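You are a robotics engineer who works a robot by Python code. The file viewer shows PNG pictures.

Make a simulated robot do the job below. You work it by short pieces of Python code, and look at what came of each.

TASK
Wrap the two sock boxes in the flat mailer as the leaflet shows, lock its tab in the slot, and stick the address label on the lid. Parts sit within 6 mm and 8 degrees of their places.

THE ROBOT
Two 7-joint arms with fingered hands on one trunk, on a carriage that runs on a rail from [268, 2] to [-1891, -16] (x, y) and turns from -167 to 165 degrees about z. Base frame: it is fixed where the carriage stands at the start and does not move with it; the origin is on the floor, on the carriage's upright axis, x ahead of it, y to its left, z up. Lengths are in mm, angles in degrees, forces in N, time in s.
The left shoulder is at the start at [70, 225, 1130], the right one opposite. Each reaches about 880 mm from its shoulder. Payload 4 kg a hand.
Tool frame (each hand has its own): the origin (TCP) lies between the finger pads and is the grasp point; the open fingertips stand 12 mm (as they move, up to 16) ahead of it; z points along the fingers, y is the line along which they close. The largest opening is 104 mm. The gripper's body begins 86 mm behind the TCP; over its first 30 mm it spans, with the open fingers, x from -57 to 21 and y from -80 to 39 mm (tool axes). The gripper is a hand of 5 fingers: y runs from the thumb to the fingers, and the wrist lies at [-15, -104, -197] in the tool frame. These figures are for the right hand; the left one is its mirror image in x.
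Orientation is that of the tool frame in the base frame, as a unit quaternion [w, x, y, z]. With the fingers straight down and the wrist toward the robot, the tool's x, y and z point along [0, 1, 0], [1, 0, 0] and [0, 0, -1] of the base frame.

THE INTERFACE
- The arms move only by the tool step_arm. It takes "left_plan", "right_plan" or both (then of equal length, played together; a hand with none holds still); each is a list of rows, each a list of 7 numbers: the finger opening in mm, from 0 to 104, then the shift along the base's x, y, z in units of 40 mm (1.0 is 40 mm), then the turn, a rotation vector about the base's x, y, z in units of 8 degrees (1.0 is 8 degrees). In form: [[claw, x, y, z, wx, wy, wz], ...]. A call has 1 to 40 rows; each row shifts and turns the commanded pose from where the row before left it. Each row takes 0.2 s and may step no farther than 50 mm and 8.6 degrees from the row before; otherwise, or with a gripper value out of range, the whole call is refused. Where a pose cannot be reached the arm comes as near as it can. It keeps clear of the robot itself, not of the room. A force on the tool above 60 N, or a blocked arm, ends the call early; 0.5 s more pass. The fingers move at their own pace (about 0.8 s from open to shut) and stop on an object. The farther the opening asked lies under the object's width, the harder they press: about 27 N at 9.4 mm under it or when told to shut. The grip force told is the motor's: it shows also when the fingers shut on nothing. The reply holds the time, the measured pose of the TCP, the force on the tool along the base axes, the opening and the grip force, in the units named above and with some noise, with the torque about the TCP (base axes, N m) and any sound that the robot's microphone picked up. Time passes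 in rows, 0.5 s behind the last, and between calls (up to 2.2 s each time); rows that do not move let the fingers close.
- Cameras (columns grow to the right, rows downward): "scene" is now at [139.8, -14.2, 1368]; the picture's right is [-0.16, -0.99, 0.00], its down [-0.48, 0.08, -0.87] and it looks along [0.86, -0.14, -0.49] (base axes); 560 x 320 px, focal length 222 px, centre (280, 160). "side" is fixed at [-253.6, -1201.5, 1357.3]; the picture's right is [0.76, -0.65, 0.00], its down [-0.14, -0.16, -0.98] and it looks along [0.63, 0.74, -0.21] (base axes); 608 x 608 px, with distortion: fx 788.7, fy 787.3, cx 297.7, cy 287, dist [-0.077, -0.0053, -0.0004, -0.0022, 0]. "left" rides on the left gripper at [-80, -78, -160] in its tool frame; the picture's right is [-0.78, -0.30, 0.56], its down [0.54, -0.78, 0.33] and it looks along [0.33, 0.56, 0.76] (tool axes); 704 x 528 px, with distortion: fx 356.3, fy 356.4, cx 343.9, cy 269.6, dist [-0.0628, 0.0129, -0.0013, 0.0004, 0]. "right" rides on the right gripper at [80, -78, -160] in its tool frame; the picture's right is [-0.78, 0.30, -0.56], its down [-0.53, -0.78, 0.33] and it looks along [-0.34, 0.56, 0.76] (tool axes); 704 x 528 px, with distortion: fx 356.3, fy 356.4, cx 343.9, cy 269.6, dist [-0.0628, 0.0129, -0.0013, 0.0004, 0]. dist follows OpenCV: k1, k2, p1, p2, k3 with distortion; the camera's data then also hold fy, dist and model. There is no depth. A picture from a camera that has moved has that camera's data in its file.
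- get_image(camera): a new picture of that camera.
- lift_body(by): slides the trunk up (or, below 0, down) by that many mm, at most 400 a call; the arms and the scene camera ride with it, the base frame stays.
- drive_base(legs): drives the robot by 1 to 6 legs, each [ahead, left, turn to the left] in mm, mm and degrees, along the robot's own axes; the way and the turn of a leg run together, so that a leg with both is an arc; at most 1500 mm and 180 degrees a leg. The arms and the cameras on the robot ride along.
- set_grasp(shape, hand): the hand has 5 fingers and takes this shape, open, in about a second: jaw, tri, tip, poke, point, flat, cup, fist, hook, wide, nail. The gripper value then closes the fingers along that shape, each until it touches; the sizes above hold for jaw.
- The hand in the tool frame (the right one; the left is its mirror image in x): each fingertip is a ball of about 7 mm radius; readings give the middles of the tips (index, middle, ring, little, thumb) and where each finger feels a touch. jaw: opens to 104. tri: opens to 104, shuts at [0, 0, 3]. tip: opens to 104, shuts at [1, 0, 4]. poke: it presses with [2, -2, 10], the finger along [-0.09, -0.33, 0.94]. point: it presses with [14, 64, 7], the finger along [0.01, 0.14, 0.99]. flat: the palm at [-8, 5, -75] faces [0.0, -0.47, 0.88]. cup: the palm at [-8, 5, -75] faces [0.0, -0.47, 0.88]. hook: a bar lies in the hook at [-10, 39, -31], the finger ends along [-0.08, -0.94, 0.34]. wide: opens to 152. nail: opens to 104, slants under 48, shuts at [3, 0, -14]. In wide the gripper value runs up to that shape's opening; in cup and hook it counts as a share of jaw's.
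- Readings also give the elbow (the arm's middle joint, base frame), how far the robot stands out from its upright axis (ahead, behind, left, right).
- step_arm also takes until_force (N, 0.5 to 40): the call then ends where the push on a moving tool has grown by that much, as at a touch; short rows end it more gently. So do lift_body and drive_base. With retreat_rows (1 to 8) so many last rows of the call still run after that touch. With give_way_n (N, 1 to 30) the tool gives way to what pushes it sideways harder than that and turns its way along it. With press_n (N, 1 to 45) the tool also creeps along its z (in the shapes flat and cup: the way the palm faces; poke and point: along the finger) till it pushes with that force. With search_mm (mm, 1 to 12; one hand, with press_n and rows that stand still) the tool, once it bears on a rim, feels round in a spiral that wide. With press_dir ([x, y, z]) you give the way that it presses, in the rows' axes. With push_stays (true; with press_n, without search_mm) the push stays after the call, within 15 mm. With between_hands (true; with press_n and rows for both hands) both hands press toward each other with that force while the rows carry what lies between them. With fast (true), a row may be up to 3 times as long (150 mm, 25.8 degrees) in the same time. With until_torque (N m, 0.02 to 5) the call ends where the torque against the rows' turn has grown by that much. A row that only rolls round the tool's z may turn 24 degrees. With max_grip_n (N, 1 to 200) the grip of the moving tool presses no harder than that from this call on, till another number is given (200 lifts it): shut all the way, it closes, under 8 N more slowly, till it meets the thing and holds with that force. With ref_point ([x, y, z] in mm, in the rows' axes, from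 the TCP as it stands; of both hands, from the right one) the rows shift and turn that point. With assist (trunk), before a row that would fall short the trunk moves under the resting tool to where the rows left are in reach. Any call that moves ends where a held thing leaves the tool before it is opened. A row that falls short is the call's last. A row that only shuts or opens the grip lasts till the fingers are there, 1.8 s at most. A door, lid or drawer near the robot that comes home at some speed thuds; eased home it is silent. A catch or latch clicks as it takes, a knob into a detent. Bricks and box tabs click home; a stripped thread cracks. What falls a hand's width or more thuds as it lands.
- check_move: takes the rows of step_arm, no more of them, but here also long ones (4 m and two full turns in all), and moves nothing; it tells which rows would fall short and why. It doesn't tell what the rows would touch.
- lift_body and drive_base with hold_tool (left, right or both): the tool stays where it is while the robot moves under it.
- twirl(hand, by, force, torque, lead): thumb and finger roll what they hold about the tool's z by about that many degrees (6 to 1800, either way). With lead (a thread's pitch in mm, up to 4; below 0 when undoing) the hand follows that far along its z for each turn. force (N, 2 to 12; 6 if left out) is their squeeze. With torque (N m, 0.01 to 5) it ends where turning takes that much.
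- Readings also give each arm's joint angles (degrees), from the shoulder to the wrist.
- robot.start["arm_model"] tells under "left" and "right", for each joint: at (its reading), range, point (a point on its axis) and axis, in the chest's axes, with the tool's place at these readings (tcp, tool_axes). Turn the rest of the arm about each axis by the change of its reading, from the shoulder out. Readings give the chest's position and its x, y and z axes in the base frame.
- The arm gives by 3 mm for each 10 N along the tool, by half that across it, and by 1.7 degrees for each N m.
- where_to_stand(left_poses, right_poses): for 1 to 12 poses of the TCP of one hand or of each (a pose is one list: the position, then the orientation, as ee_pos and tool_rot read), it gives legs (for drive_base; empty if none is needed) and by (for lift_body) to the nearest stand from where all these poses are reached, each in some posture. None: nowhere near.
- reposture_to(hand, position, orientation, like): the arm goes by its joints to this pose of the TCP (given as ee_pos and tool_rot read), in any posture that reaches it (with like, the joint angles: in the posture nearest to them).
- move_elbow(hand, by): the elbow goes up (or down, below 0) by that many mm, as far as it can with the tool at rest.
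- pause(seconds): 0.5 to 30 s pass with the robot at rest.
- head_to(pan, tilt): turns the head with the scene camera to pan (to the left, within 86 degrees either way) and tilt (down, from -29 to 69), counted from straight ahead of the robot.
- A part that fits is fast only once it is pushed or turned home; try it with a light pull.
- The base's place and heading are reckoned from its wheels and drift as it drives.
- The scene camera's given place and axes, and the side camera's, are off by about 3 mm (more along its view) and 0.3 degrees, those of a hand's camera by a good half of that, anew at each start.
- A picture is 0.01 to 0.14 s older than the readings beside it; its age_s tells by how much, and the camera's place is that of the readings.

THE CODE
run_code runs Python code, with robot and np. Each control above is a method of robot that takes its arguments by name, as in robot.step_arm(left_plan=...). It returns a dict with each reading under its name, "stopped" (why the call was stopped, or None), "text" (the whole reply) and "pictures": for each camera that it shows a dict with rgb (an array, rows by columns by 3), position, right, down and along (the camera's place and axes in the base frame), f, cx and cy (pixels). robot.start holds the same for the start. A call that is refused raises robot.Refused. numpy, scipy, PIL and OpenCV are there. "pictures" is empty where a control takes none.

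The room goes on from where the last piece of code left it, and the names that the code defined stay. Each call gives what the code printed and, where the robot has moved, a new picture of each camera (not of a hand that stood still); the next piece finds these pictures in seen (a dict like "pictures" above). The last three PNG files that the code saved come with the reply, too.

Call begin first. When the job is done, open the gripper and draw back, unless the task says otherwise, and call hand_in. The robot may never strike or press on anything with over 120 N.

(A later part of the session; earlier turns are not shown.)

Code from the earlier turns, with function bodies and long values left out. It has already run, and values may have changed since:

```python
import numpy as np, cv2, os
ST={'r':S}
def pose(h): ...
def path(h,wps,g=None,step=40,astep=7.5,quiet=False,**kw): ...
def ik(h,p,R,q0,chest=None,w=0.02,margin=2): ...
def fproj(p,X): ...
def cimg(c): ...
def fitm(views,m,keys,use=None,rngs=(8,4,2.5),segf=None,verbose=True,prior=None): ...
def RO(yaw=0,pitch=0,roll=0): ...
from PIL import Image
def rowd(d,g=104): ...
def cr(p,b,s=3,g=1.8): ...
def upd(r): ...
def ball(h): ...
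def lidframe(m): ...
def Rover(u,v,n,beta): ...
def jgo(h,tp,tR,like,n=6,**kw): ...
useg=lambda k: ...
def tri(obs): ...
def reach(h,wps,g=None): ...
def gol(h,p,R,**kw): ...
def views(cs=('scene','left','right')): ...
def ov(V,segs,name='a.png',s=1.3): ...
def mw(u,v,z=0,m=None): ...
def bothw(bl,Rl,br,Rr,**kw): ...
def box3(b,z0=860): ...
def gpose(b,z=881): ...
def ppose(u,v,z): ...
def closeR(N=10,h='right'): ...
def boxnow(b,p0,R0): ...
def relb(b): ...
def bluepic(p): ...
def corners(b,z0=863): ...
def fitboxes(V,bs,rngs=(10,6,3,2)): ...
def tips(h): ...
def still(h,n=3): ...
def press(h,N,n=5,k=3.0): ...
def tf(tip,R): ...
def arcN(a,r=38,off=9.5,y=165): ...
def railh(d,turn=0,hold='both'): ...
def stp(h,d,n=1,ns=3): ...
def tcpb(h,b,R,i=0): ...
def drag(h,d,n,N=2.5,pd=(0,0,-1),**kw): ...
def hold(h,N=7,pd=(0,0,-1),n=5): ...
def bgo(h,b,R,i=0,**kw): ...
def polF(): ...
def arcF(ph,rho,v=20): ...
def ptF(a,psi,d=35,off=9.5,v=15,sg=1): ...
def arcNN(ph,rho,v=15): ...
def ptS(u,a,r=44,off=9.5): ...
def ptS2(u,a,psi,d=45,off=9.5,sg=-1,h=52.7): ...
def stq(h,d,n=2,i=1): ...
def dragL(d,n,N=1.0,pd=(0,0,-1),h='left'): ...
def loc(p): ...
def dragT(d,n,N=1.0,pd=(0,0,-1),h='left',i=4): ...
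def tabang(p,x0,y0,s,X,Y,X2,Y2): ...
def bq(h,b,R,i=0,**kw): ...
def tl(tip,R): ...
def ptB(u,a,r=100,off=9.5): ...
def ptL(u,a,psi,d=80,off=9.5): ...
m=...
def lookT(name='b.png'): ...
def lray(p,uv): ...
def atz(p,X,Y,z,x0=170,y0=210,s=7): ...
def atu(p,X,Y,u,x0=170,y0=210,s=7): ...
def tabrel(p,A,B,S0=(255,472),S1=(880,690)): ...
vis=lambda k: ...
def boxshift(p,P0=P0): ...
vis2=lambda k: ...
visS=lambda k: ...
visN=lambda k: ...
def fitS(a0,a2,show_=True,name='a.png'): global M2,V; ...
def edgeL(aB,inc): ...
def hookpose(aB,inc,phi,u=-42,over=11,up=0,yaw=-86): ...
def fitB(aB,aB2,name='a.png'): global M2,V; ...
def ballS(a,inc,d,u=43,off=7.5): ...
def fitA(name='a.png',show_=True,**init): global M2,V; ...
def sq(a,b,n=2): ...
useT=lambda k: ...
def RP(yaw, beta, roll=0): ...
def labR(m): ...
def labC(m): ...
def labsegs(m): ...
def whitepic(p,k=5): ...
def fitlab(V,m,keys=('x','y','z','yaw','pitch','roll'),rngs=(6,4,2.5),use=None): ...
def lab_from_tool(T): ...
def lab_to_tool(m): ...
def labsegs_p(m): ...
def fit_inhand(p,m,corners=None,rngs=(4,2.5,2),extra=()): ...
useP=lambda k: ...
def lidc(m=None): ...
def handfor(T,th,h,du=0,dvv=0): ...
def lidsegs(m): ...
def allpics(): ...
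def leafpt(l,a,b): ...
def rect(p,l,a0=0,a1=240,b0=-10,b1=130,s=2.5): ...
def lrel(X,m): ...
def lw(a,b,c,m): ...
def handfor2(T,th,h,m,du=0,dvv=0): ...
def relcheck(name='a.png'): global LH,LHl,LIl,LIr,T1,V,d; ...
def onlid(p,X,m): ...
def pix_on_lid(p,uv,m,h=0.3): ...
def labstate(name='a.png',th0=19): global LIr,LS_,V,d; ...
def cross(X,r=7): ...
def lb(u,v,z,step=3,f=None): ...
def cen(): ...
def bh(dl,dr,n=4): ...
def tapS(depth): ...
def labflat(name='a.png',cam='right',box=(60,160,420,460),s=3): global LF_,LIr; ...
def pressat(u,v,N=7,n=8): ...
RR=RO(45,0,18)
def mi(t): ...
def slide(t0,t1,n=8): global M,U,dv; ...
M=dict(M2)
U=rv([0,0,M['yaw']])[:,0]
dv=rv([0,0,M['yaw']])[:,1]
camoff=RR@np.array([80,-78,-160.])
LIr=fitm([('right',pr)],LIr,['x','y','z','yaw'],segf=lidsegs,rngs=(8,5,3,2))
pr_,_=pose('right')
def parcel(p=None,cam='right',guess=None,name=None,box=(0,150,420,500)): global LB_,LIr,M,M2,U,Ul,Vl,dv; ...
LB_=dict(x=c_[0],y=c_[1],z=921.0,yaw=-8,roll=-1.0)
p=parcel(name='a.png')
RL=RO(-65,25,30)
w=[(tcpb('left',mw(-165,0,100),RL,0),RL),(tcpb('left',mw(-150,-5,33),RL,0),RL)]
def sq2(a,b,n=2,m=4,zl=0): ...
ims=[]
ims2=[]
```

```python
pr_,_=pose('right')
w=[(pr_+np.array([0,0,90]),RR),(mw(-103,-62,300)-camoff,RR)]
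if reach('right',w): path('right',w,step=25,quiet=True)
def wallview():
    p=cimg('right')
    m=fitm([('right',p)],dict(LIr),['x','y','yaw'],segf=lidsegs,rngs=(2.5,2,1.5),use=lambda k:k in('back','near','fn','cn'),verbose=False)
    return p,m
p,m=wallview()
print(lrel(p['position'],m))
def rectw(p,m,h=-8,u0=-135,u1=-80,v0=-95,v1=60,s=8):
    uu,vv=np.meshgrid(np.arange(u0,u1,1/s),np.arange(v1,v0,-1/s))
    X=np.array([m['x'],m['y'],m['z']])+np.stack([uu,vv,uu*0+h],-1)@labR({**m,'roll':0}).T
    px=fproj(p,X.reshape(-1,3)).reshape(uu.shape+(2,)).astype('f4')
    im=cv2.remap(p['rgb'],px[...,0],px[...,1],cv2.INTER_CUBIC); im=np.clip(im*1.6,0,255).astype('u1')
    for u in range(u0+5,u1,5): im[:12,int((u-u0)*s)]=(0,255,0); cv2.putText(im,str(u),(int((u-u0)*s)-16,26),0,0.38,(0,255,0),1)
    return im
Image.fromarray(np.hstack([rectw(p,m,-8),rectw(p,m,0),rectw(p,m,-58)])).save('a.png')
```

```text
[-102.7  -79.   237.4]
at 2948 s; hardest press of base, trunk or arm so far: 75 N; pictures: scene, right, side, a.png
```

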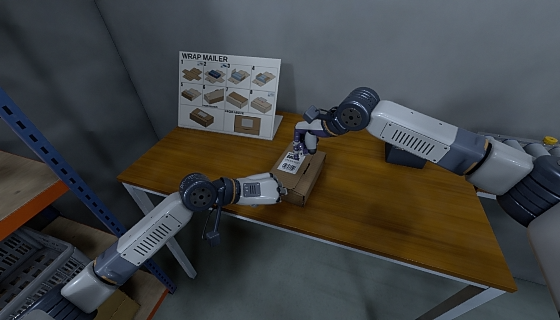

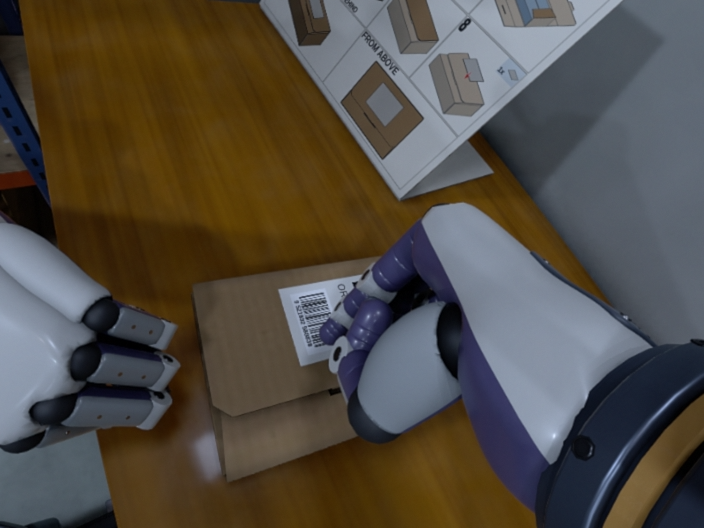

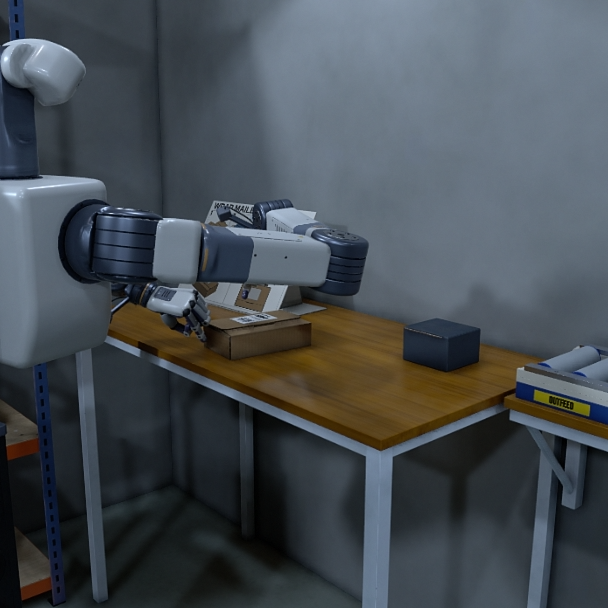

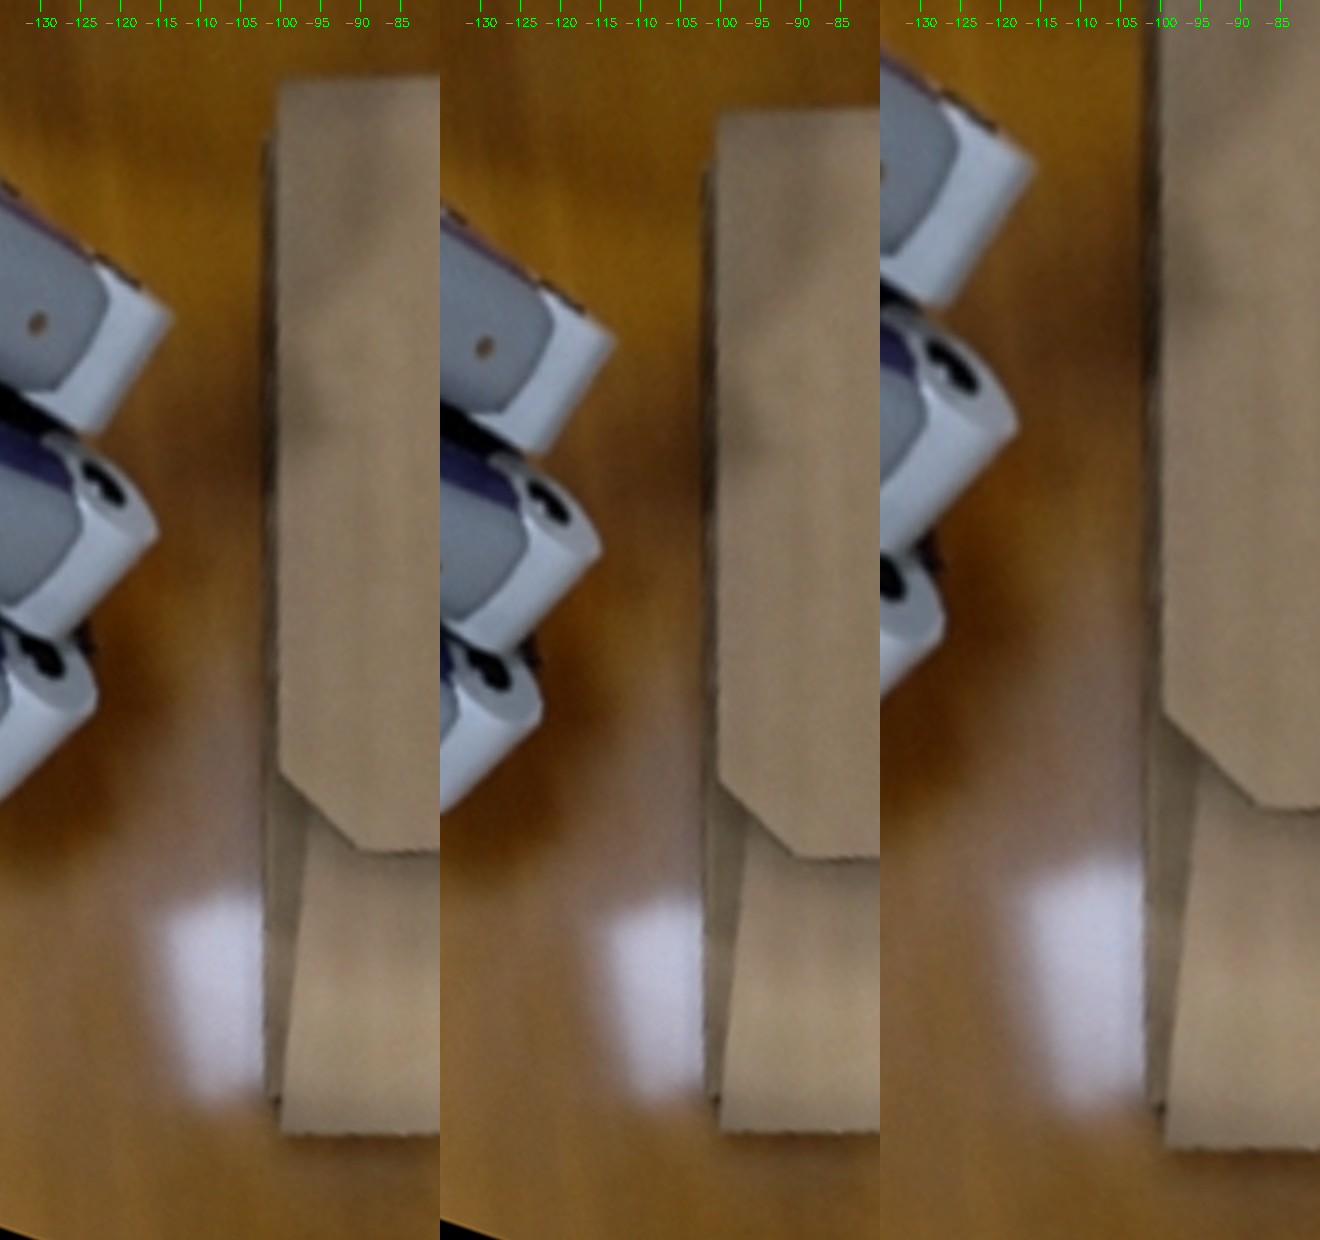

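```python
ST['r'].pop('heard',None)
i0=rectw(p,m,-8)
upd(robot.pause(seconds=30)); print(ST['r'].get('heard'))
p2,m2=wallview(); i1=rectw(p2,m2,-8)
def prof(im,u0=-135,s=8):
    g=im[880:1080].astype(float).mean((0,2)); return g
Image.fromarray(np.hstack([i0,i1])).save('a.png')
```

```text
None
at 2978 s; hardest press of base, trunk or arm so far: 75 N; pictures: scene, side, a.png
```

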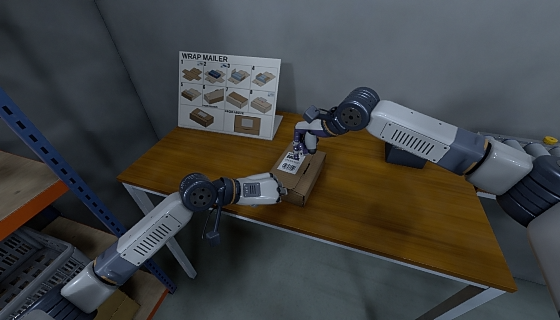

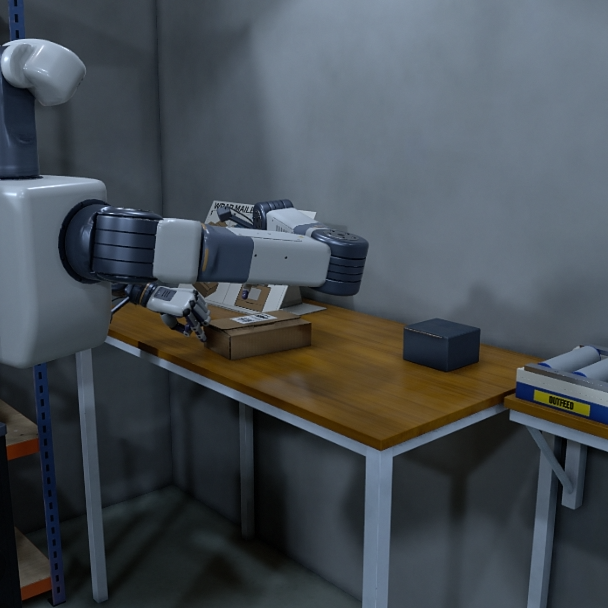

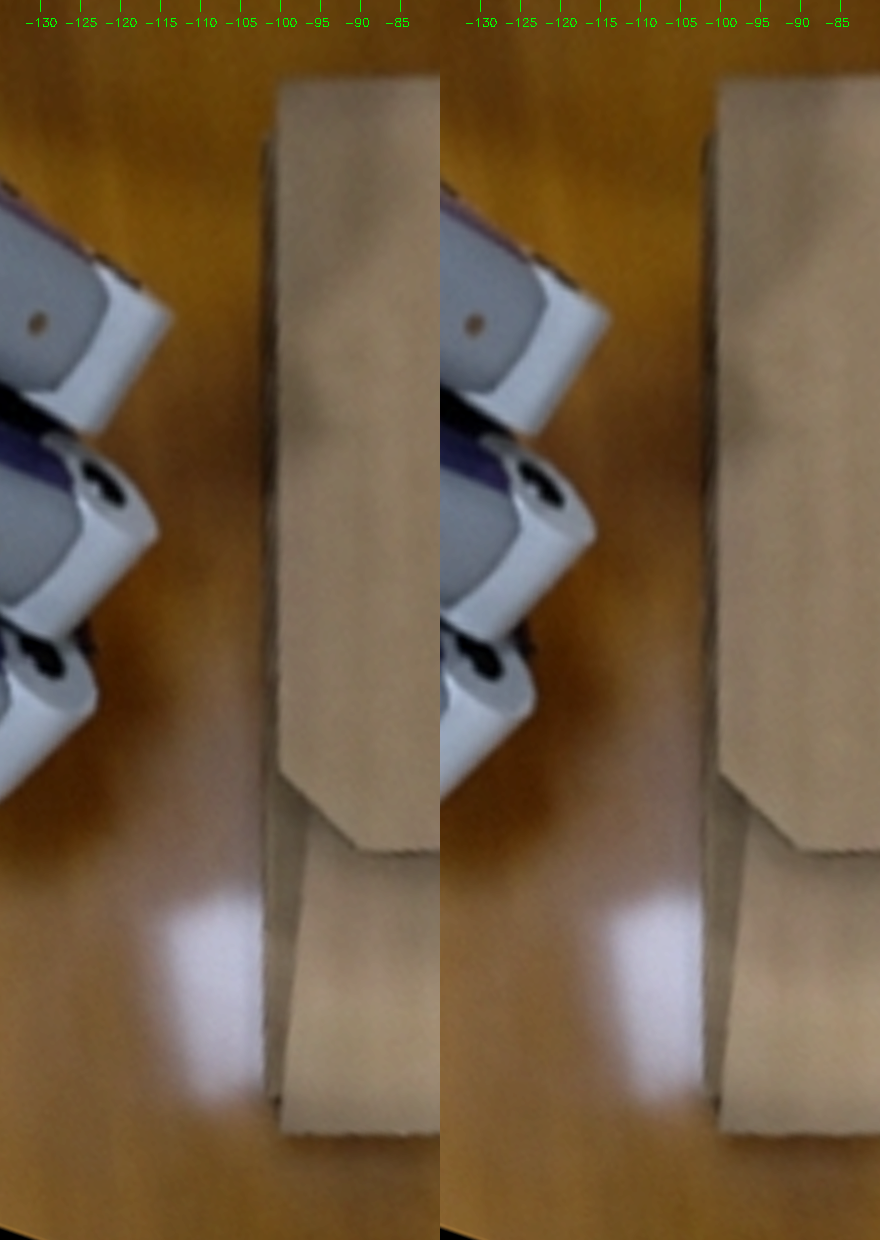

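```python
r=gol('right',mw(125,-75,190),RR,quiet=True,step=25); print(r['right_joint angles'])
p=parcel(name=None)
bq('left',mw(-120,0,25),RL,i=0,step=5)
def shove(d,side=0.0):
    n=int(np.ceil(d/3.0))
    r=upd(robot.step_arm(left_plan=[rowd((U*d+dv*side)/n,104)]*n,until_force=3.0))
    g=dict(x=LB_['x']+U[0]*d*0.9,y=LB_['y']+U[1]*d*0.9)
    print(r['stopped'],r['left_wrist_force'],r.get('heard'),r['left_fingertips'][0],end=' ')
    return g
g=shove(14); p=parcel(); print(loc(ball('left')))
g=shove(20); p=parcel(guess=g,name='a.png'); print(loc(ball('left')))
```

```text
[85.6, 27.4, -69.1, 53.6, 94.8, -66.7, -1.2]
parcel [782.  157.2] -7.3
   None [ 0.07 -0.01 -0.18] [-120.3    1.3   25.3] [[4.0, 7.1, 10.1], None, None, None, None]
None [-0.6, 0.3, 0.2] None [-3.1, -0.3, 2.7] parcel [788.1 153.5] -7.3
[-114.2    3.3   24.8]
None [-1.0, -0.1, -0.1] None [-2.1, -0.6, 3.3] parcel [807.4 149.9] -7.1
[-114.4    4.9   24.1]
at 2985 s; hardest press of base, trunk or arm so far: 75 N; pictures: scene, right, left, side, a.png
```

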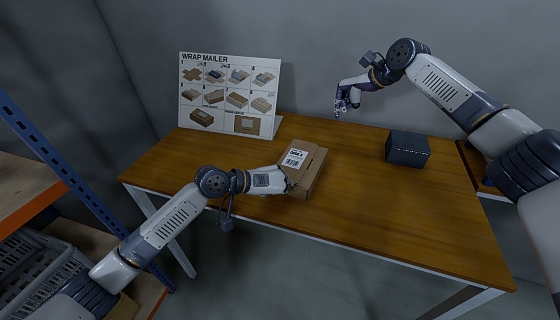

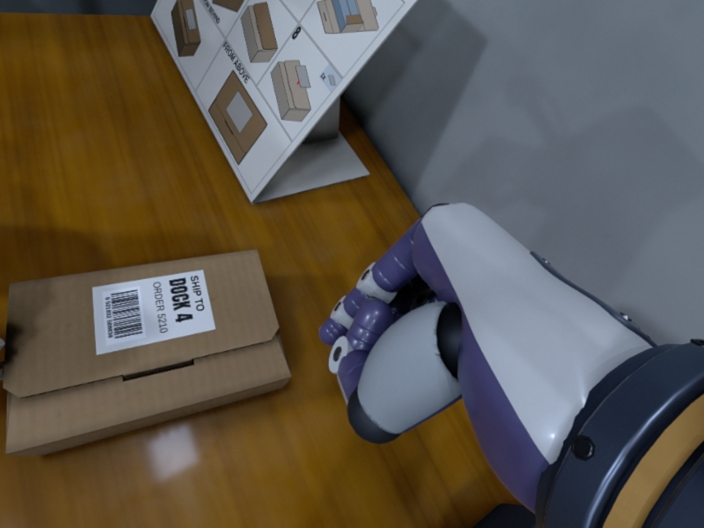

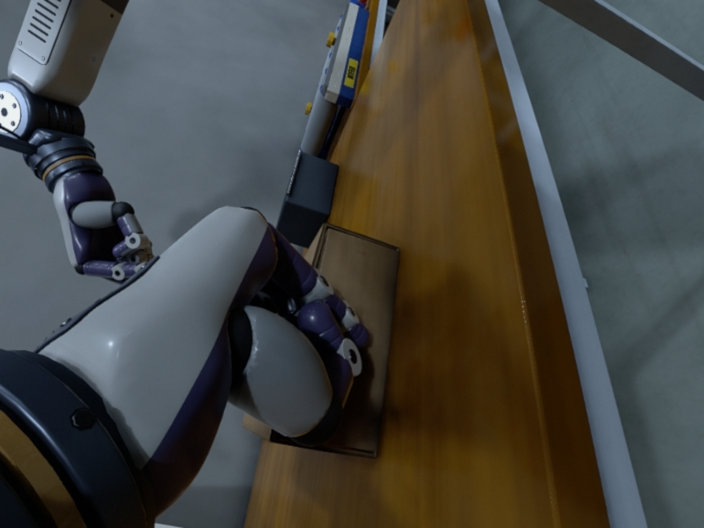

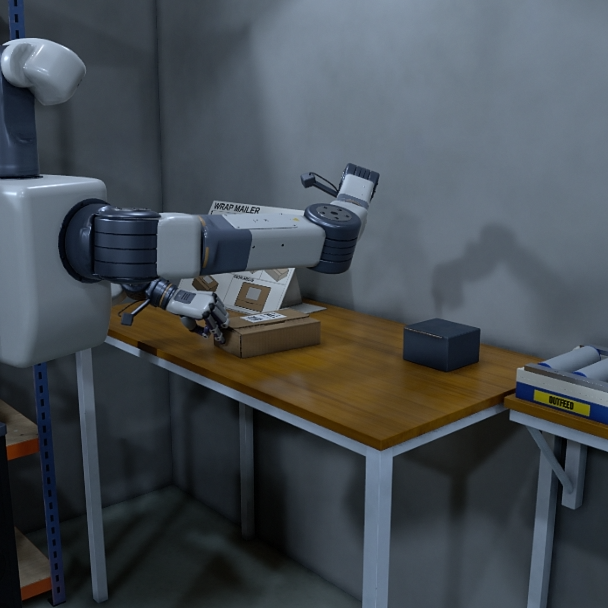

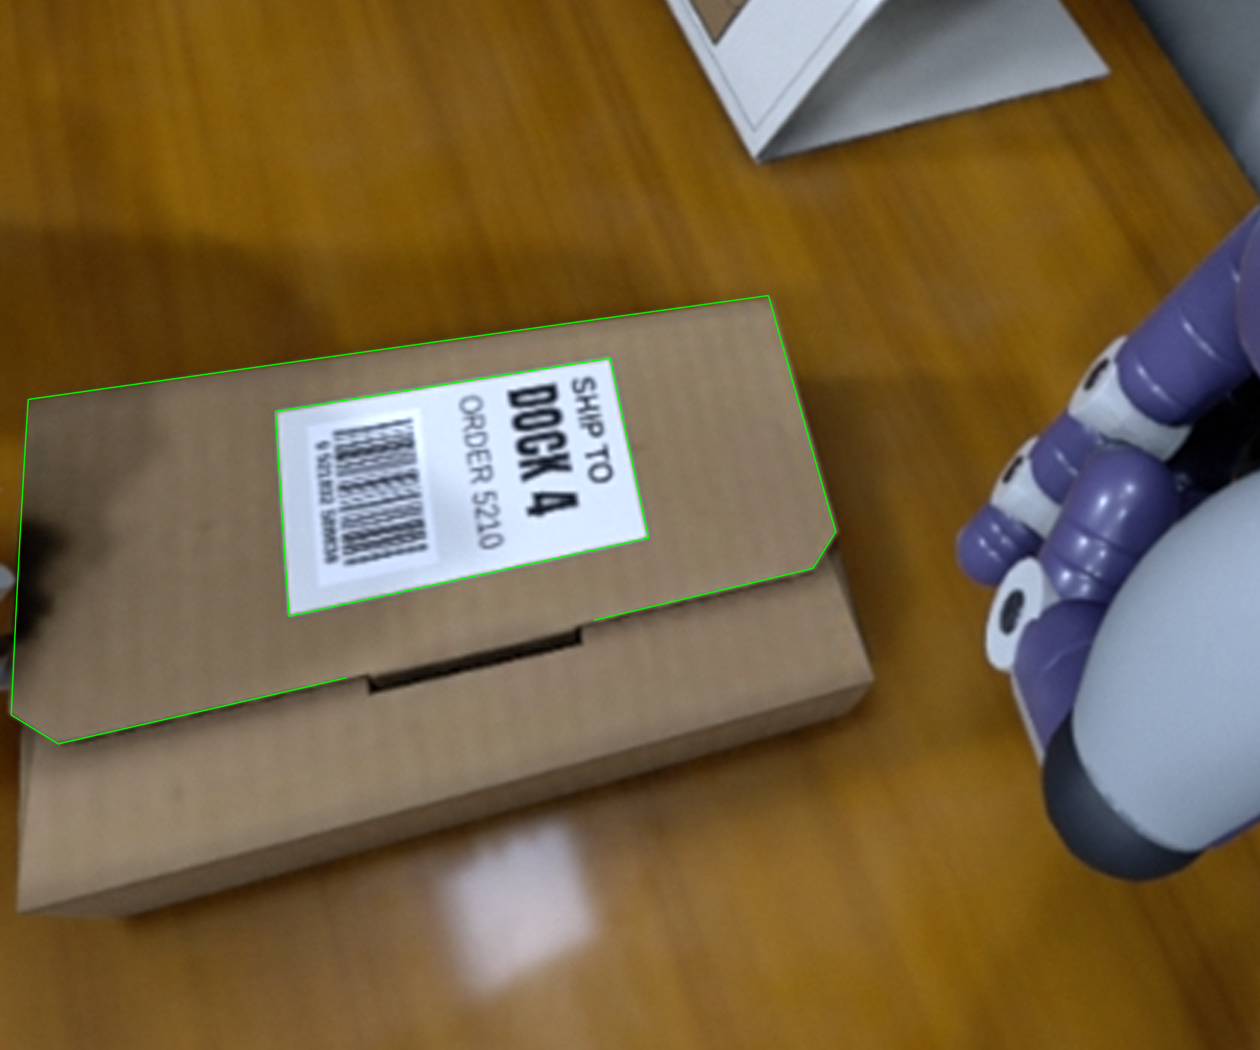

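```python
for k in range(5):
    rem=(np.array([890,136,0])-np.array([M['x'],M['y'],0]))@U
    if rem<4: break
    g=shove(min(22,rem),side=-1.0); p=parcel(guess=g); print('   ',loc(ball('left')),ST['r']['left_touch'])
    if abs(M['yaw']+5)>10: break
upd(robot.step_arm(left_plan=[rowd(-U*1.5,104)]*6+[rowd(-U*6,104)]*4))
p=parcel(name='a.png',box=(60,150,480,500)); print(ST['r'].get('heard'),ST['r']['left_joint angles'],loc(ball('left')))
```

```text
None [-0.8, -0.1, -0.1] None [-3.0, -6.6, 0.1] parcel [825.9 147. ] -7.2
    [-114.4    9.6   24. ] [[1.7, -5.0, 8.2], None, None, None, None]
None [-0.1, 0.4, -0.2] None [-1.7, 0.5, 2.6] parcel [851.4 140.5] -5.9
    [-113.1    8.3   24.7] [[1.7, -5.0, 8.2], None, None, None, None]
None [-1.4, 0.4, -0.5] None [-2.1, 1.2, 3.2] parcel [872.8 135.6] -5.5
    [-114.     9.3   25.1] [[2.9, 3.5, 10.4], None, None, None, None]
None [-0.6, 0.0, 1.4] None [-2.4, -0.7, 3.2] parcel [888.5 133.7] -6.0
    [-113.4   11.1   25.3] [[3.9, 1.6, 9.5], None, None, None, None]
parcel [888.8 133.5] -6.0
None [36.7, 23.3, -39.8, 91.9, 74.2, -48.1, -68.7] [-146.1   10.4   23.4]
at 2996 s; hardest press of base, trunk or arm so far: 75 N; pictures: scene, left, side, a.png
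```

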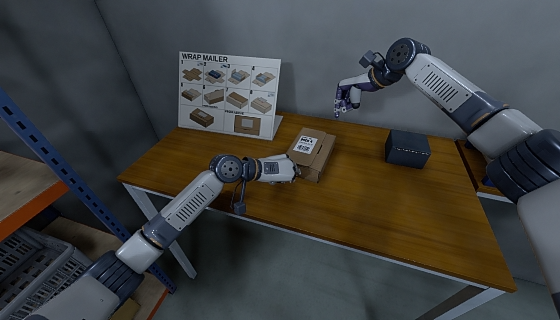

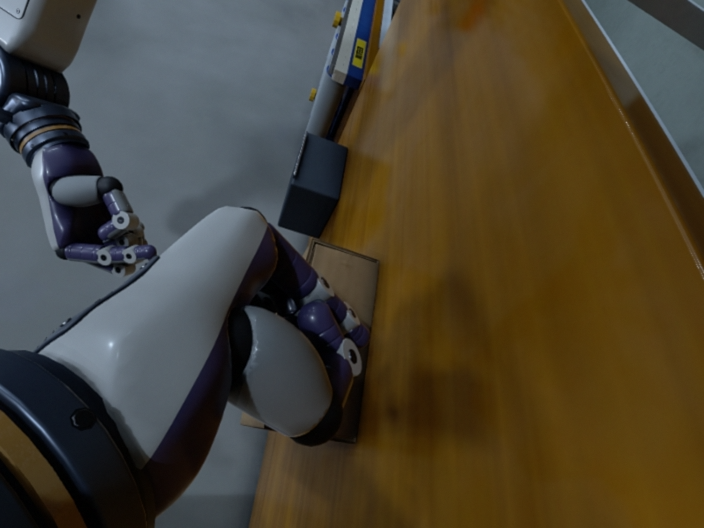

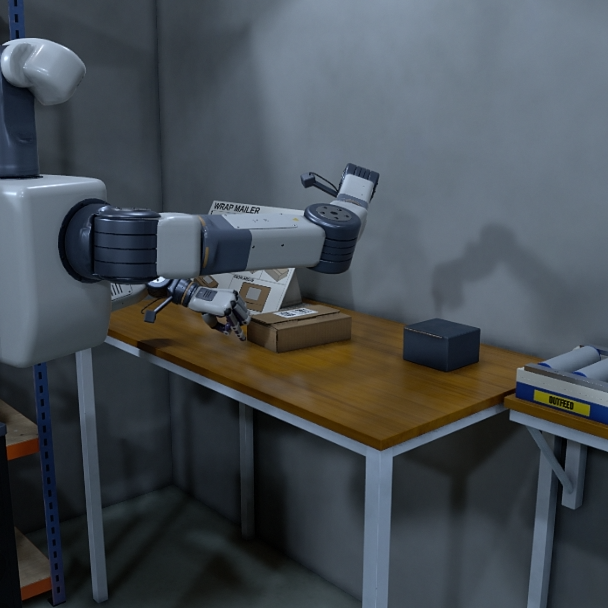

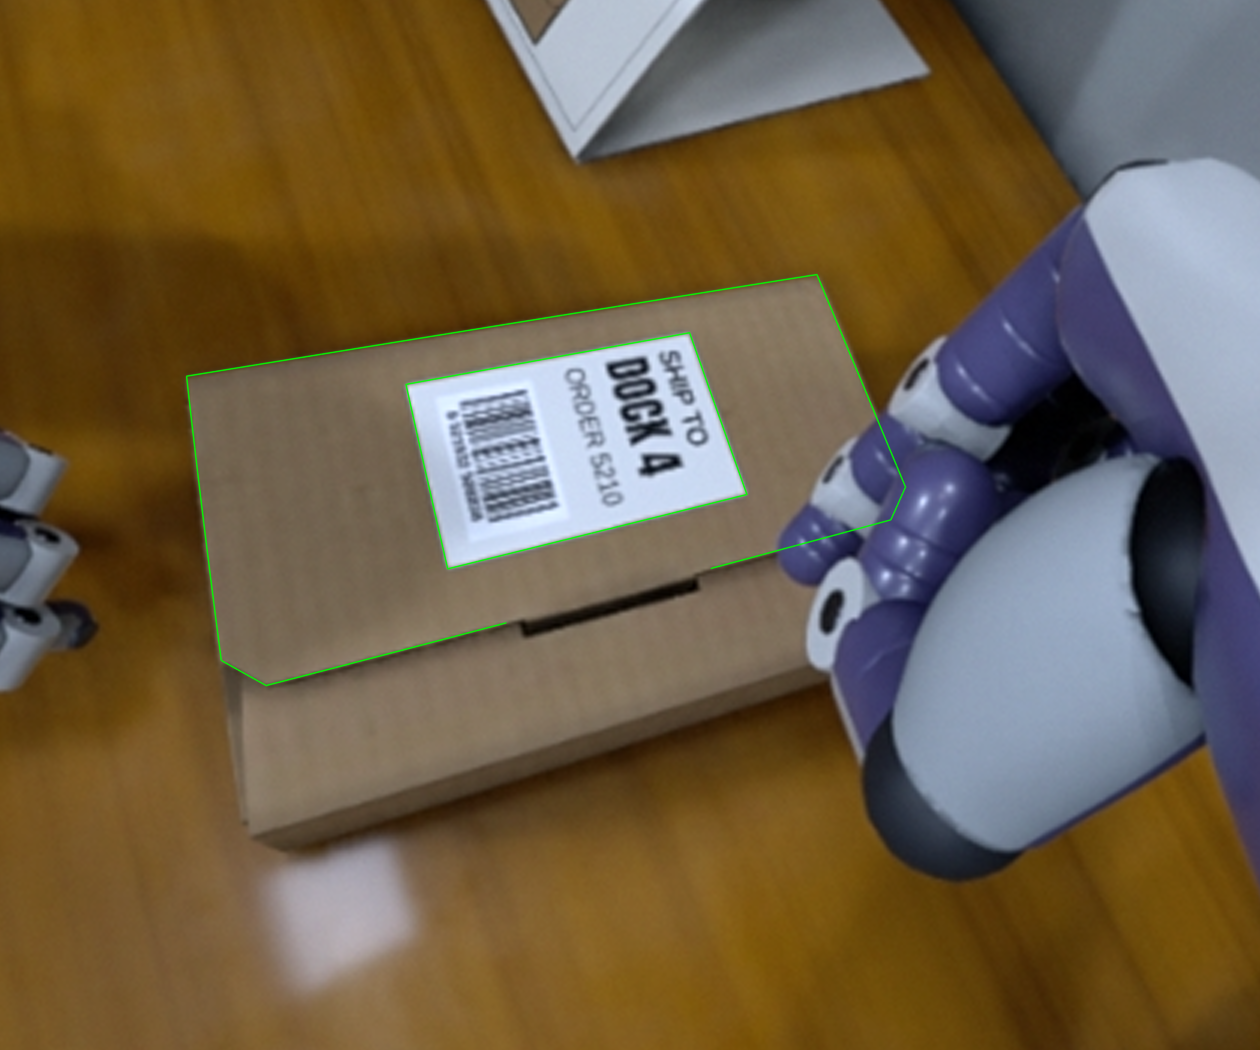

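```python
pl_,Rl_=pose('left')
w=[(pl_-U*20+np.array([0,0,90]),Rl_),(np.array([640,300,1040.]),RO(-45,20,10))]
if reach('left',w): path('left',w,step=30,quiet=True)
print(ST['r']['left_joint angles'],ST['r']['left_elbow'])
# search a view of the slot from the front
best=[]
q0=ST['r']['right_joint angles']
for yw in (55,70,85):
  for pt in (0,15,30):
    for ro in (0,18):
      R_=RO(yw,pt,ro)
      Rc_=R_@np.array([[-0.78,0.30,-0.56],[-0.53,-0.78,0.33],[-0.34,0.56,0.76]]).T
      dr_=Rc_@np.array([(190-344)/356,(300-270)/356,1]); dr_/=np.linalg.norm(dr_)
      C_=mw(0,-30,60)-dr_*250; tp=C_-R_@np.array([80,-78,-160.])
      q,e,a=ik('right',tp,R_,q0)
      if e<1 and a<1: print((yw,pt,ro),'cam',loc(C_).round(0),'tcp',loc(tp).round(0),q.round(0))
```

```text
[40.3, 45.4, -22.4, 115.2, 77.9, -68.9, -22.4] [270.5, 509.3, 1008.5]
(55, 0, 0) cam [-50. -98. 296.] tcp [ 58. -68. 136.] [ 85.  21. -74.  45.  88. -61. -20.]
(55, 15, 0) cam [ -78. -148.  266.] tcp [ 49. -85. 132.] [ 76.  35. -69.  65.  87. -46. -16.]
(55, 15, 18) cam [ -22. -180.  259.] tcp [ 65. -94. 107.] [ 73.  27. -58.  42. 104. -57. -32.]
(55, 30, 0) cam [-102. -191.  222.] tcp [  40. -101.  123.] [ 64.  42. -62.  76.  91. -30. -23.]
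(55, 30, 18) cam [ -57. -215.  218.] tcp [  54. -108.   98.] [ 59.  36. -49.  61. 107. -42. -34.]
(70, 0, 0) cam [ -31. -108.  296.] tcp [ 66. -52. 136.] [ 89.   5. -67.   9.  97. -70. -56.]
(70, 15, 0) cam [ -45. -165.  266.] tcp [ 61. -71. 132.] [ 77.  25. -61.  44. 101. -59. -48.]
(70, 30, 0) cam [ -56. -212.  222.] tcp [ 57. -88. 123.] [ 65.  31. -48.  54. 108. -51. -58.]
(70, 30, 18) cam [  -7. -224.  218.] tcp [ 72. -92.  98.] [ 74.  18. -45.  16. 116. -68. -67.]
at 2999 s; hardest press of base, trunk or arm so far: 75 N; pictures: scene, left, side
```

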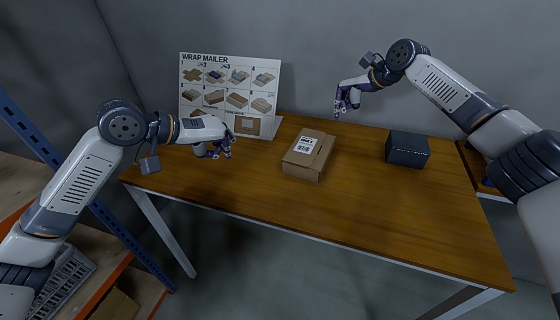

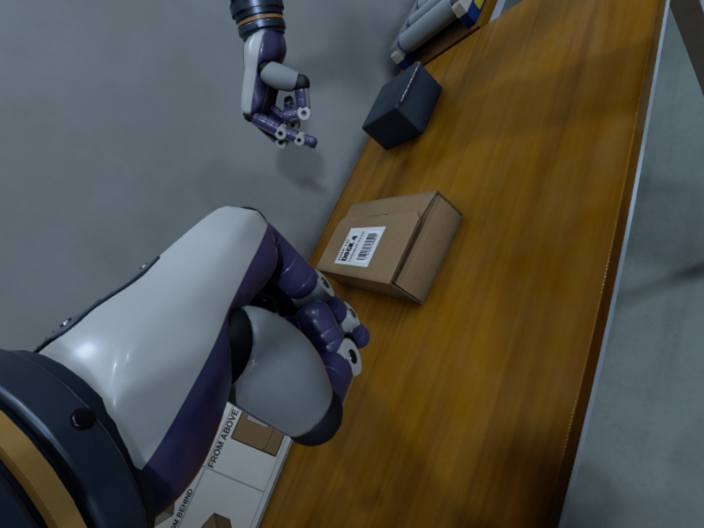

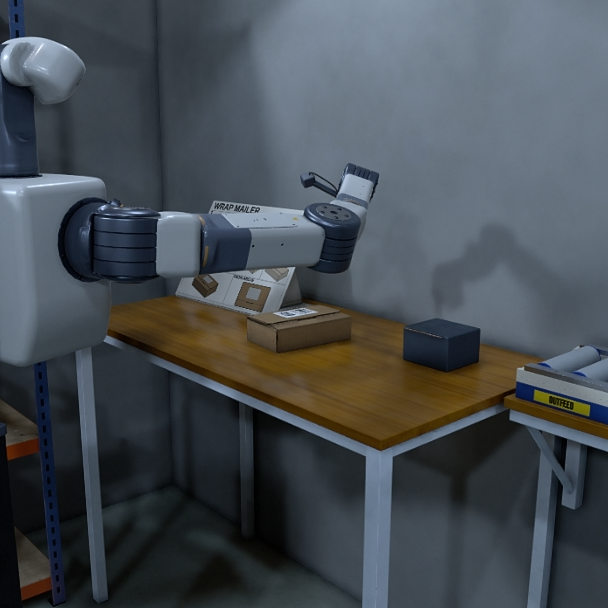

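```python
R_=RO(55,30); r=gol('right',mw(85,-125,135),R_,quiet=True,step=25,astep=5); print(r['stopped'],r['right_joint angles'],r['right_wrist_force'])
p=parcel()
LF_=dict(cu=3,cv=2.2,psi=0.4,h=0.3,l=90,w=60)
sg=labflat('a.png',box=(0,150,400,480))
p=cimg('right'); c=fproj(p,mw(0,-32,58))[0].astype(int)
Image.fromarray(cr(p,(c[0]-130,c[1]-80,c[0]+130,c[1]+90),5,1.5)).save('b.png')
```

```text
None [66.6, 39.1, -57.2, 63.6, 100.8, -36.8, -38.1] [-0.3, 0.5, -0.1]
parcel [889.5 136.7] -5.7
right {'cu': 1.8, 'cv': 3.4, 'psi': 0.6, 'h': 0.3, 'l': 90.1, 'w': 60.2} {'x': 892.5, 'y': 152.5, 'z': 919.8, 'yaw': -6.0}
Traceback (most recent call last):
  File "code422", line 6, in <module>
    Image.fromarray(cr(p,(c[0]-130,c[1]-80,c[0]+130,c[1]+90),5,1.5)).save('b.png')
                    ~~^^^^^^^^^^^^^^^^^^^^^^^^^^^^^^^^^^^^^^^^^^^^^
  File "code69", line 26, in cr
    def cr(p,b,s=3,g=1.8): return cv2.resize(np.clip(p['rgb'][b[1]:b[3],b[0]:b[2]]*g,0,255).astype('u1'),None,fx=s,fy=s,interpolation=cv2.INTER_CUBIC)
                                  ~~~~~~~~~~^^^^^^^^^^^^^^^^^^^^^^^^^^^^^^^^^^^^^^^^^^^^^^^^^^^^^^^^^^^^^^^^^^^^^^^^^^^^^^^^^^^^^^^^^^^^^^^^^^^^^^^^^^
cv2.error: OpenCV(4.12.0) /io/opencv/modules/imgproc/src/resize.cpp:4208: error: (-215:Assertion failed) !ssize.empty() in function 'resize'
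at 3001 s; hardest press of base, trunk or arm so far: 75 N; pictures: scene, right, side, a.png
```

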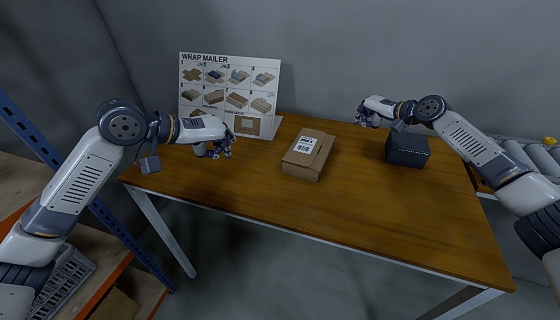

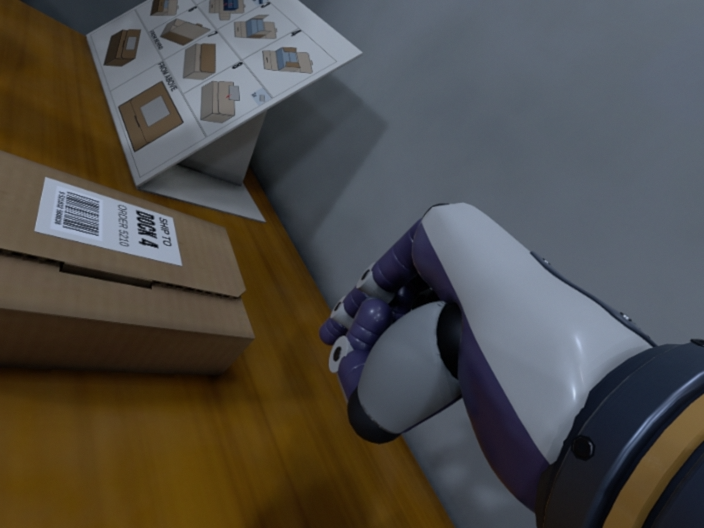

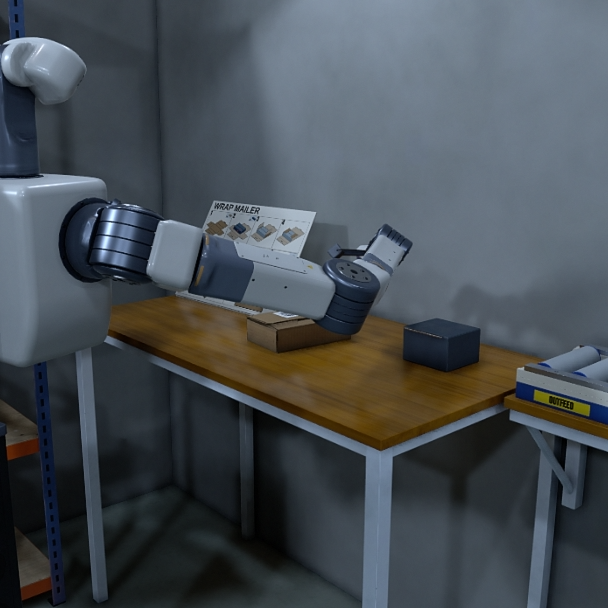

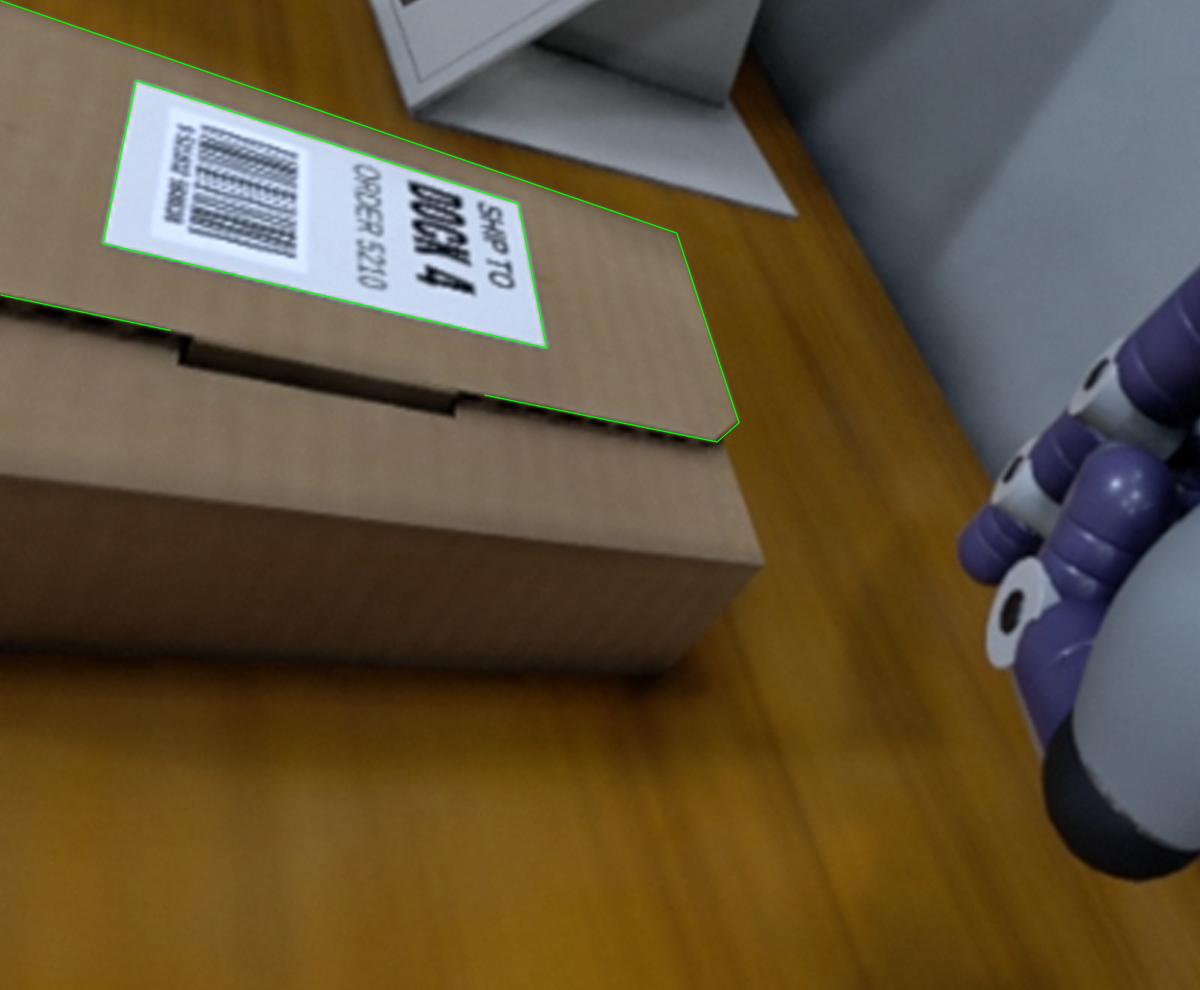

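```python
q0=ST['r']['right_joint angles']; cand=[]
Rcam=np.array([[-0.78,0.30,-0.56],[-0.53,-0.78,0.33],[-0.34,0.56,0.76]]).T
cs=np.array([mw(a,b,58) for a in(-106,106) for b in(-64,64)])
for yw in (15,30,45,60):
  for pt in (-10,0,10):
    for ro in (0,10,18,28):
      R_=RO(yw,pt,ro)
      for cu in (-60,-30,0):
        for cv in (-120,-80,-40,0):
          for cz in (330,380):
            C_=mw(cu,cv,cz); X=(cs-C_)@(R_@Rcam); px_=344+356*X[:,0]/X[:,2]; py_=270+356*X[:,1]/X[:,2]
            if px_.min()>8 and py_.max()<520 and py_.min()>8 and ((px_<300)|((py_<200)&(px_<420))).all():
                cand.append((np.hypot(cu,cv-16)+0.3*cz,yw,pt,ro,cu,cv,cz))
cand.sort(); n_=0
for c in cand[:60]:
    R_=RO(*c[1:4]); tp=mw(*c[4:])-R_@np.array([80,-78,-160.]); q,e,a=ik('right',tp,R_,q0)
    if e<0.5 and a<0.5 and q[3]>35 and q[1]>10: print(c,loc(tp),q.round(0)); n_+=1; 
    if n_==1 and e<0.5 and a<0.5 and q[3]>35 and q[1]>10: pick=(tp,R_)
    if n_>=4: break
pr_,Rr2=pose('right')
w=[(pr_+np.array([0,0,50]),Rr2),pick]
if reach('right',w): r=path('right',w,step=25,astep=5,quiet=True); print(r['stopped'],r['right_joint angles'])
p=parcel()
LF_=dict(cu=3,cv=2.2,psi=0.4,h=0.3,l=90,w=60)
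c=fproj(p,mw(0,0,58))[0].astype(int); bx=(max(0,c[0]-170),max(0,c[1]-130),c[0]+170,min(528,c[1]+130))
for k in range(3): sg=labflat('a.png',box=bx,s=4)
Image.fromarray(cr(cimg('right'),bx,4,1.3)).save('b.png')
```

```text
(np.float64(262.6472334084964), 60, 0, 0, -60, -120, 380) [ 45.  -81.7 220. ] [ 92.  22. -71.  45.  91. -71. -24.]
None [91.0, 22.0, -69.4, 45.3, 89.9, -71.0, -23.4]
parcel [888.5 134.8] -5.9
right {'cu': 3.1, 'cv': 2.6, 'psi': 0.5, 'h': 0.3, 'l': 89.3, 'w': 59.7} {'x': 889.7, 'y': 149.8, 'z': 922.2, 'yaw': -6.0}
right {'cu': 3.1, 'cv': 2.6, 'psi': 0.5, 'h': 0.3, 'l': 89.3, 'w': 59.7} {'x': 889.7, 'y': 149.8, 'z': 922.2, 'yaw': -6.0}
right {'cu': 3.1, 'cv': 2.6, 'psi': 0.5, 'h': 0.3, 'l': 89.3, 'w': 59.7} {'x': 889.7, 'y': 149.8, 'z': 922.2, 'yaw': -6.0}
at 3003 s; hardest press of base, trunk or arm so far: 75 N; pictures: scene, right, side, a.png, b.png
```

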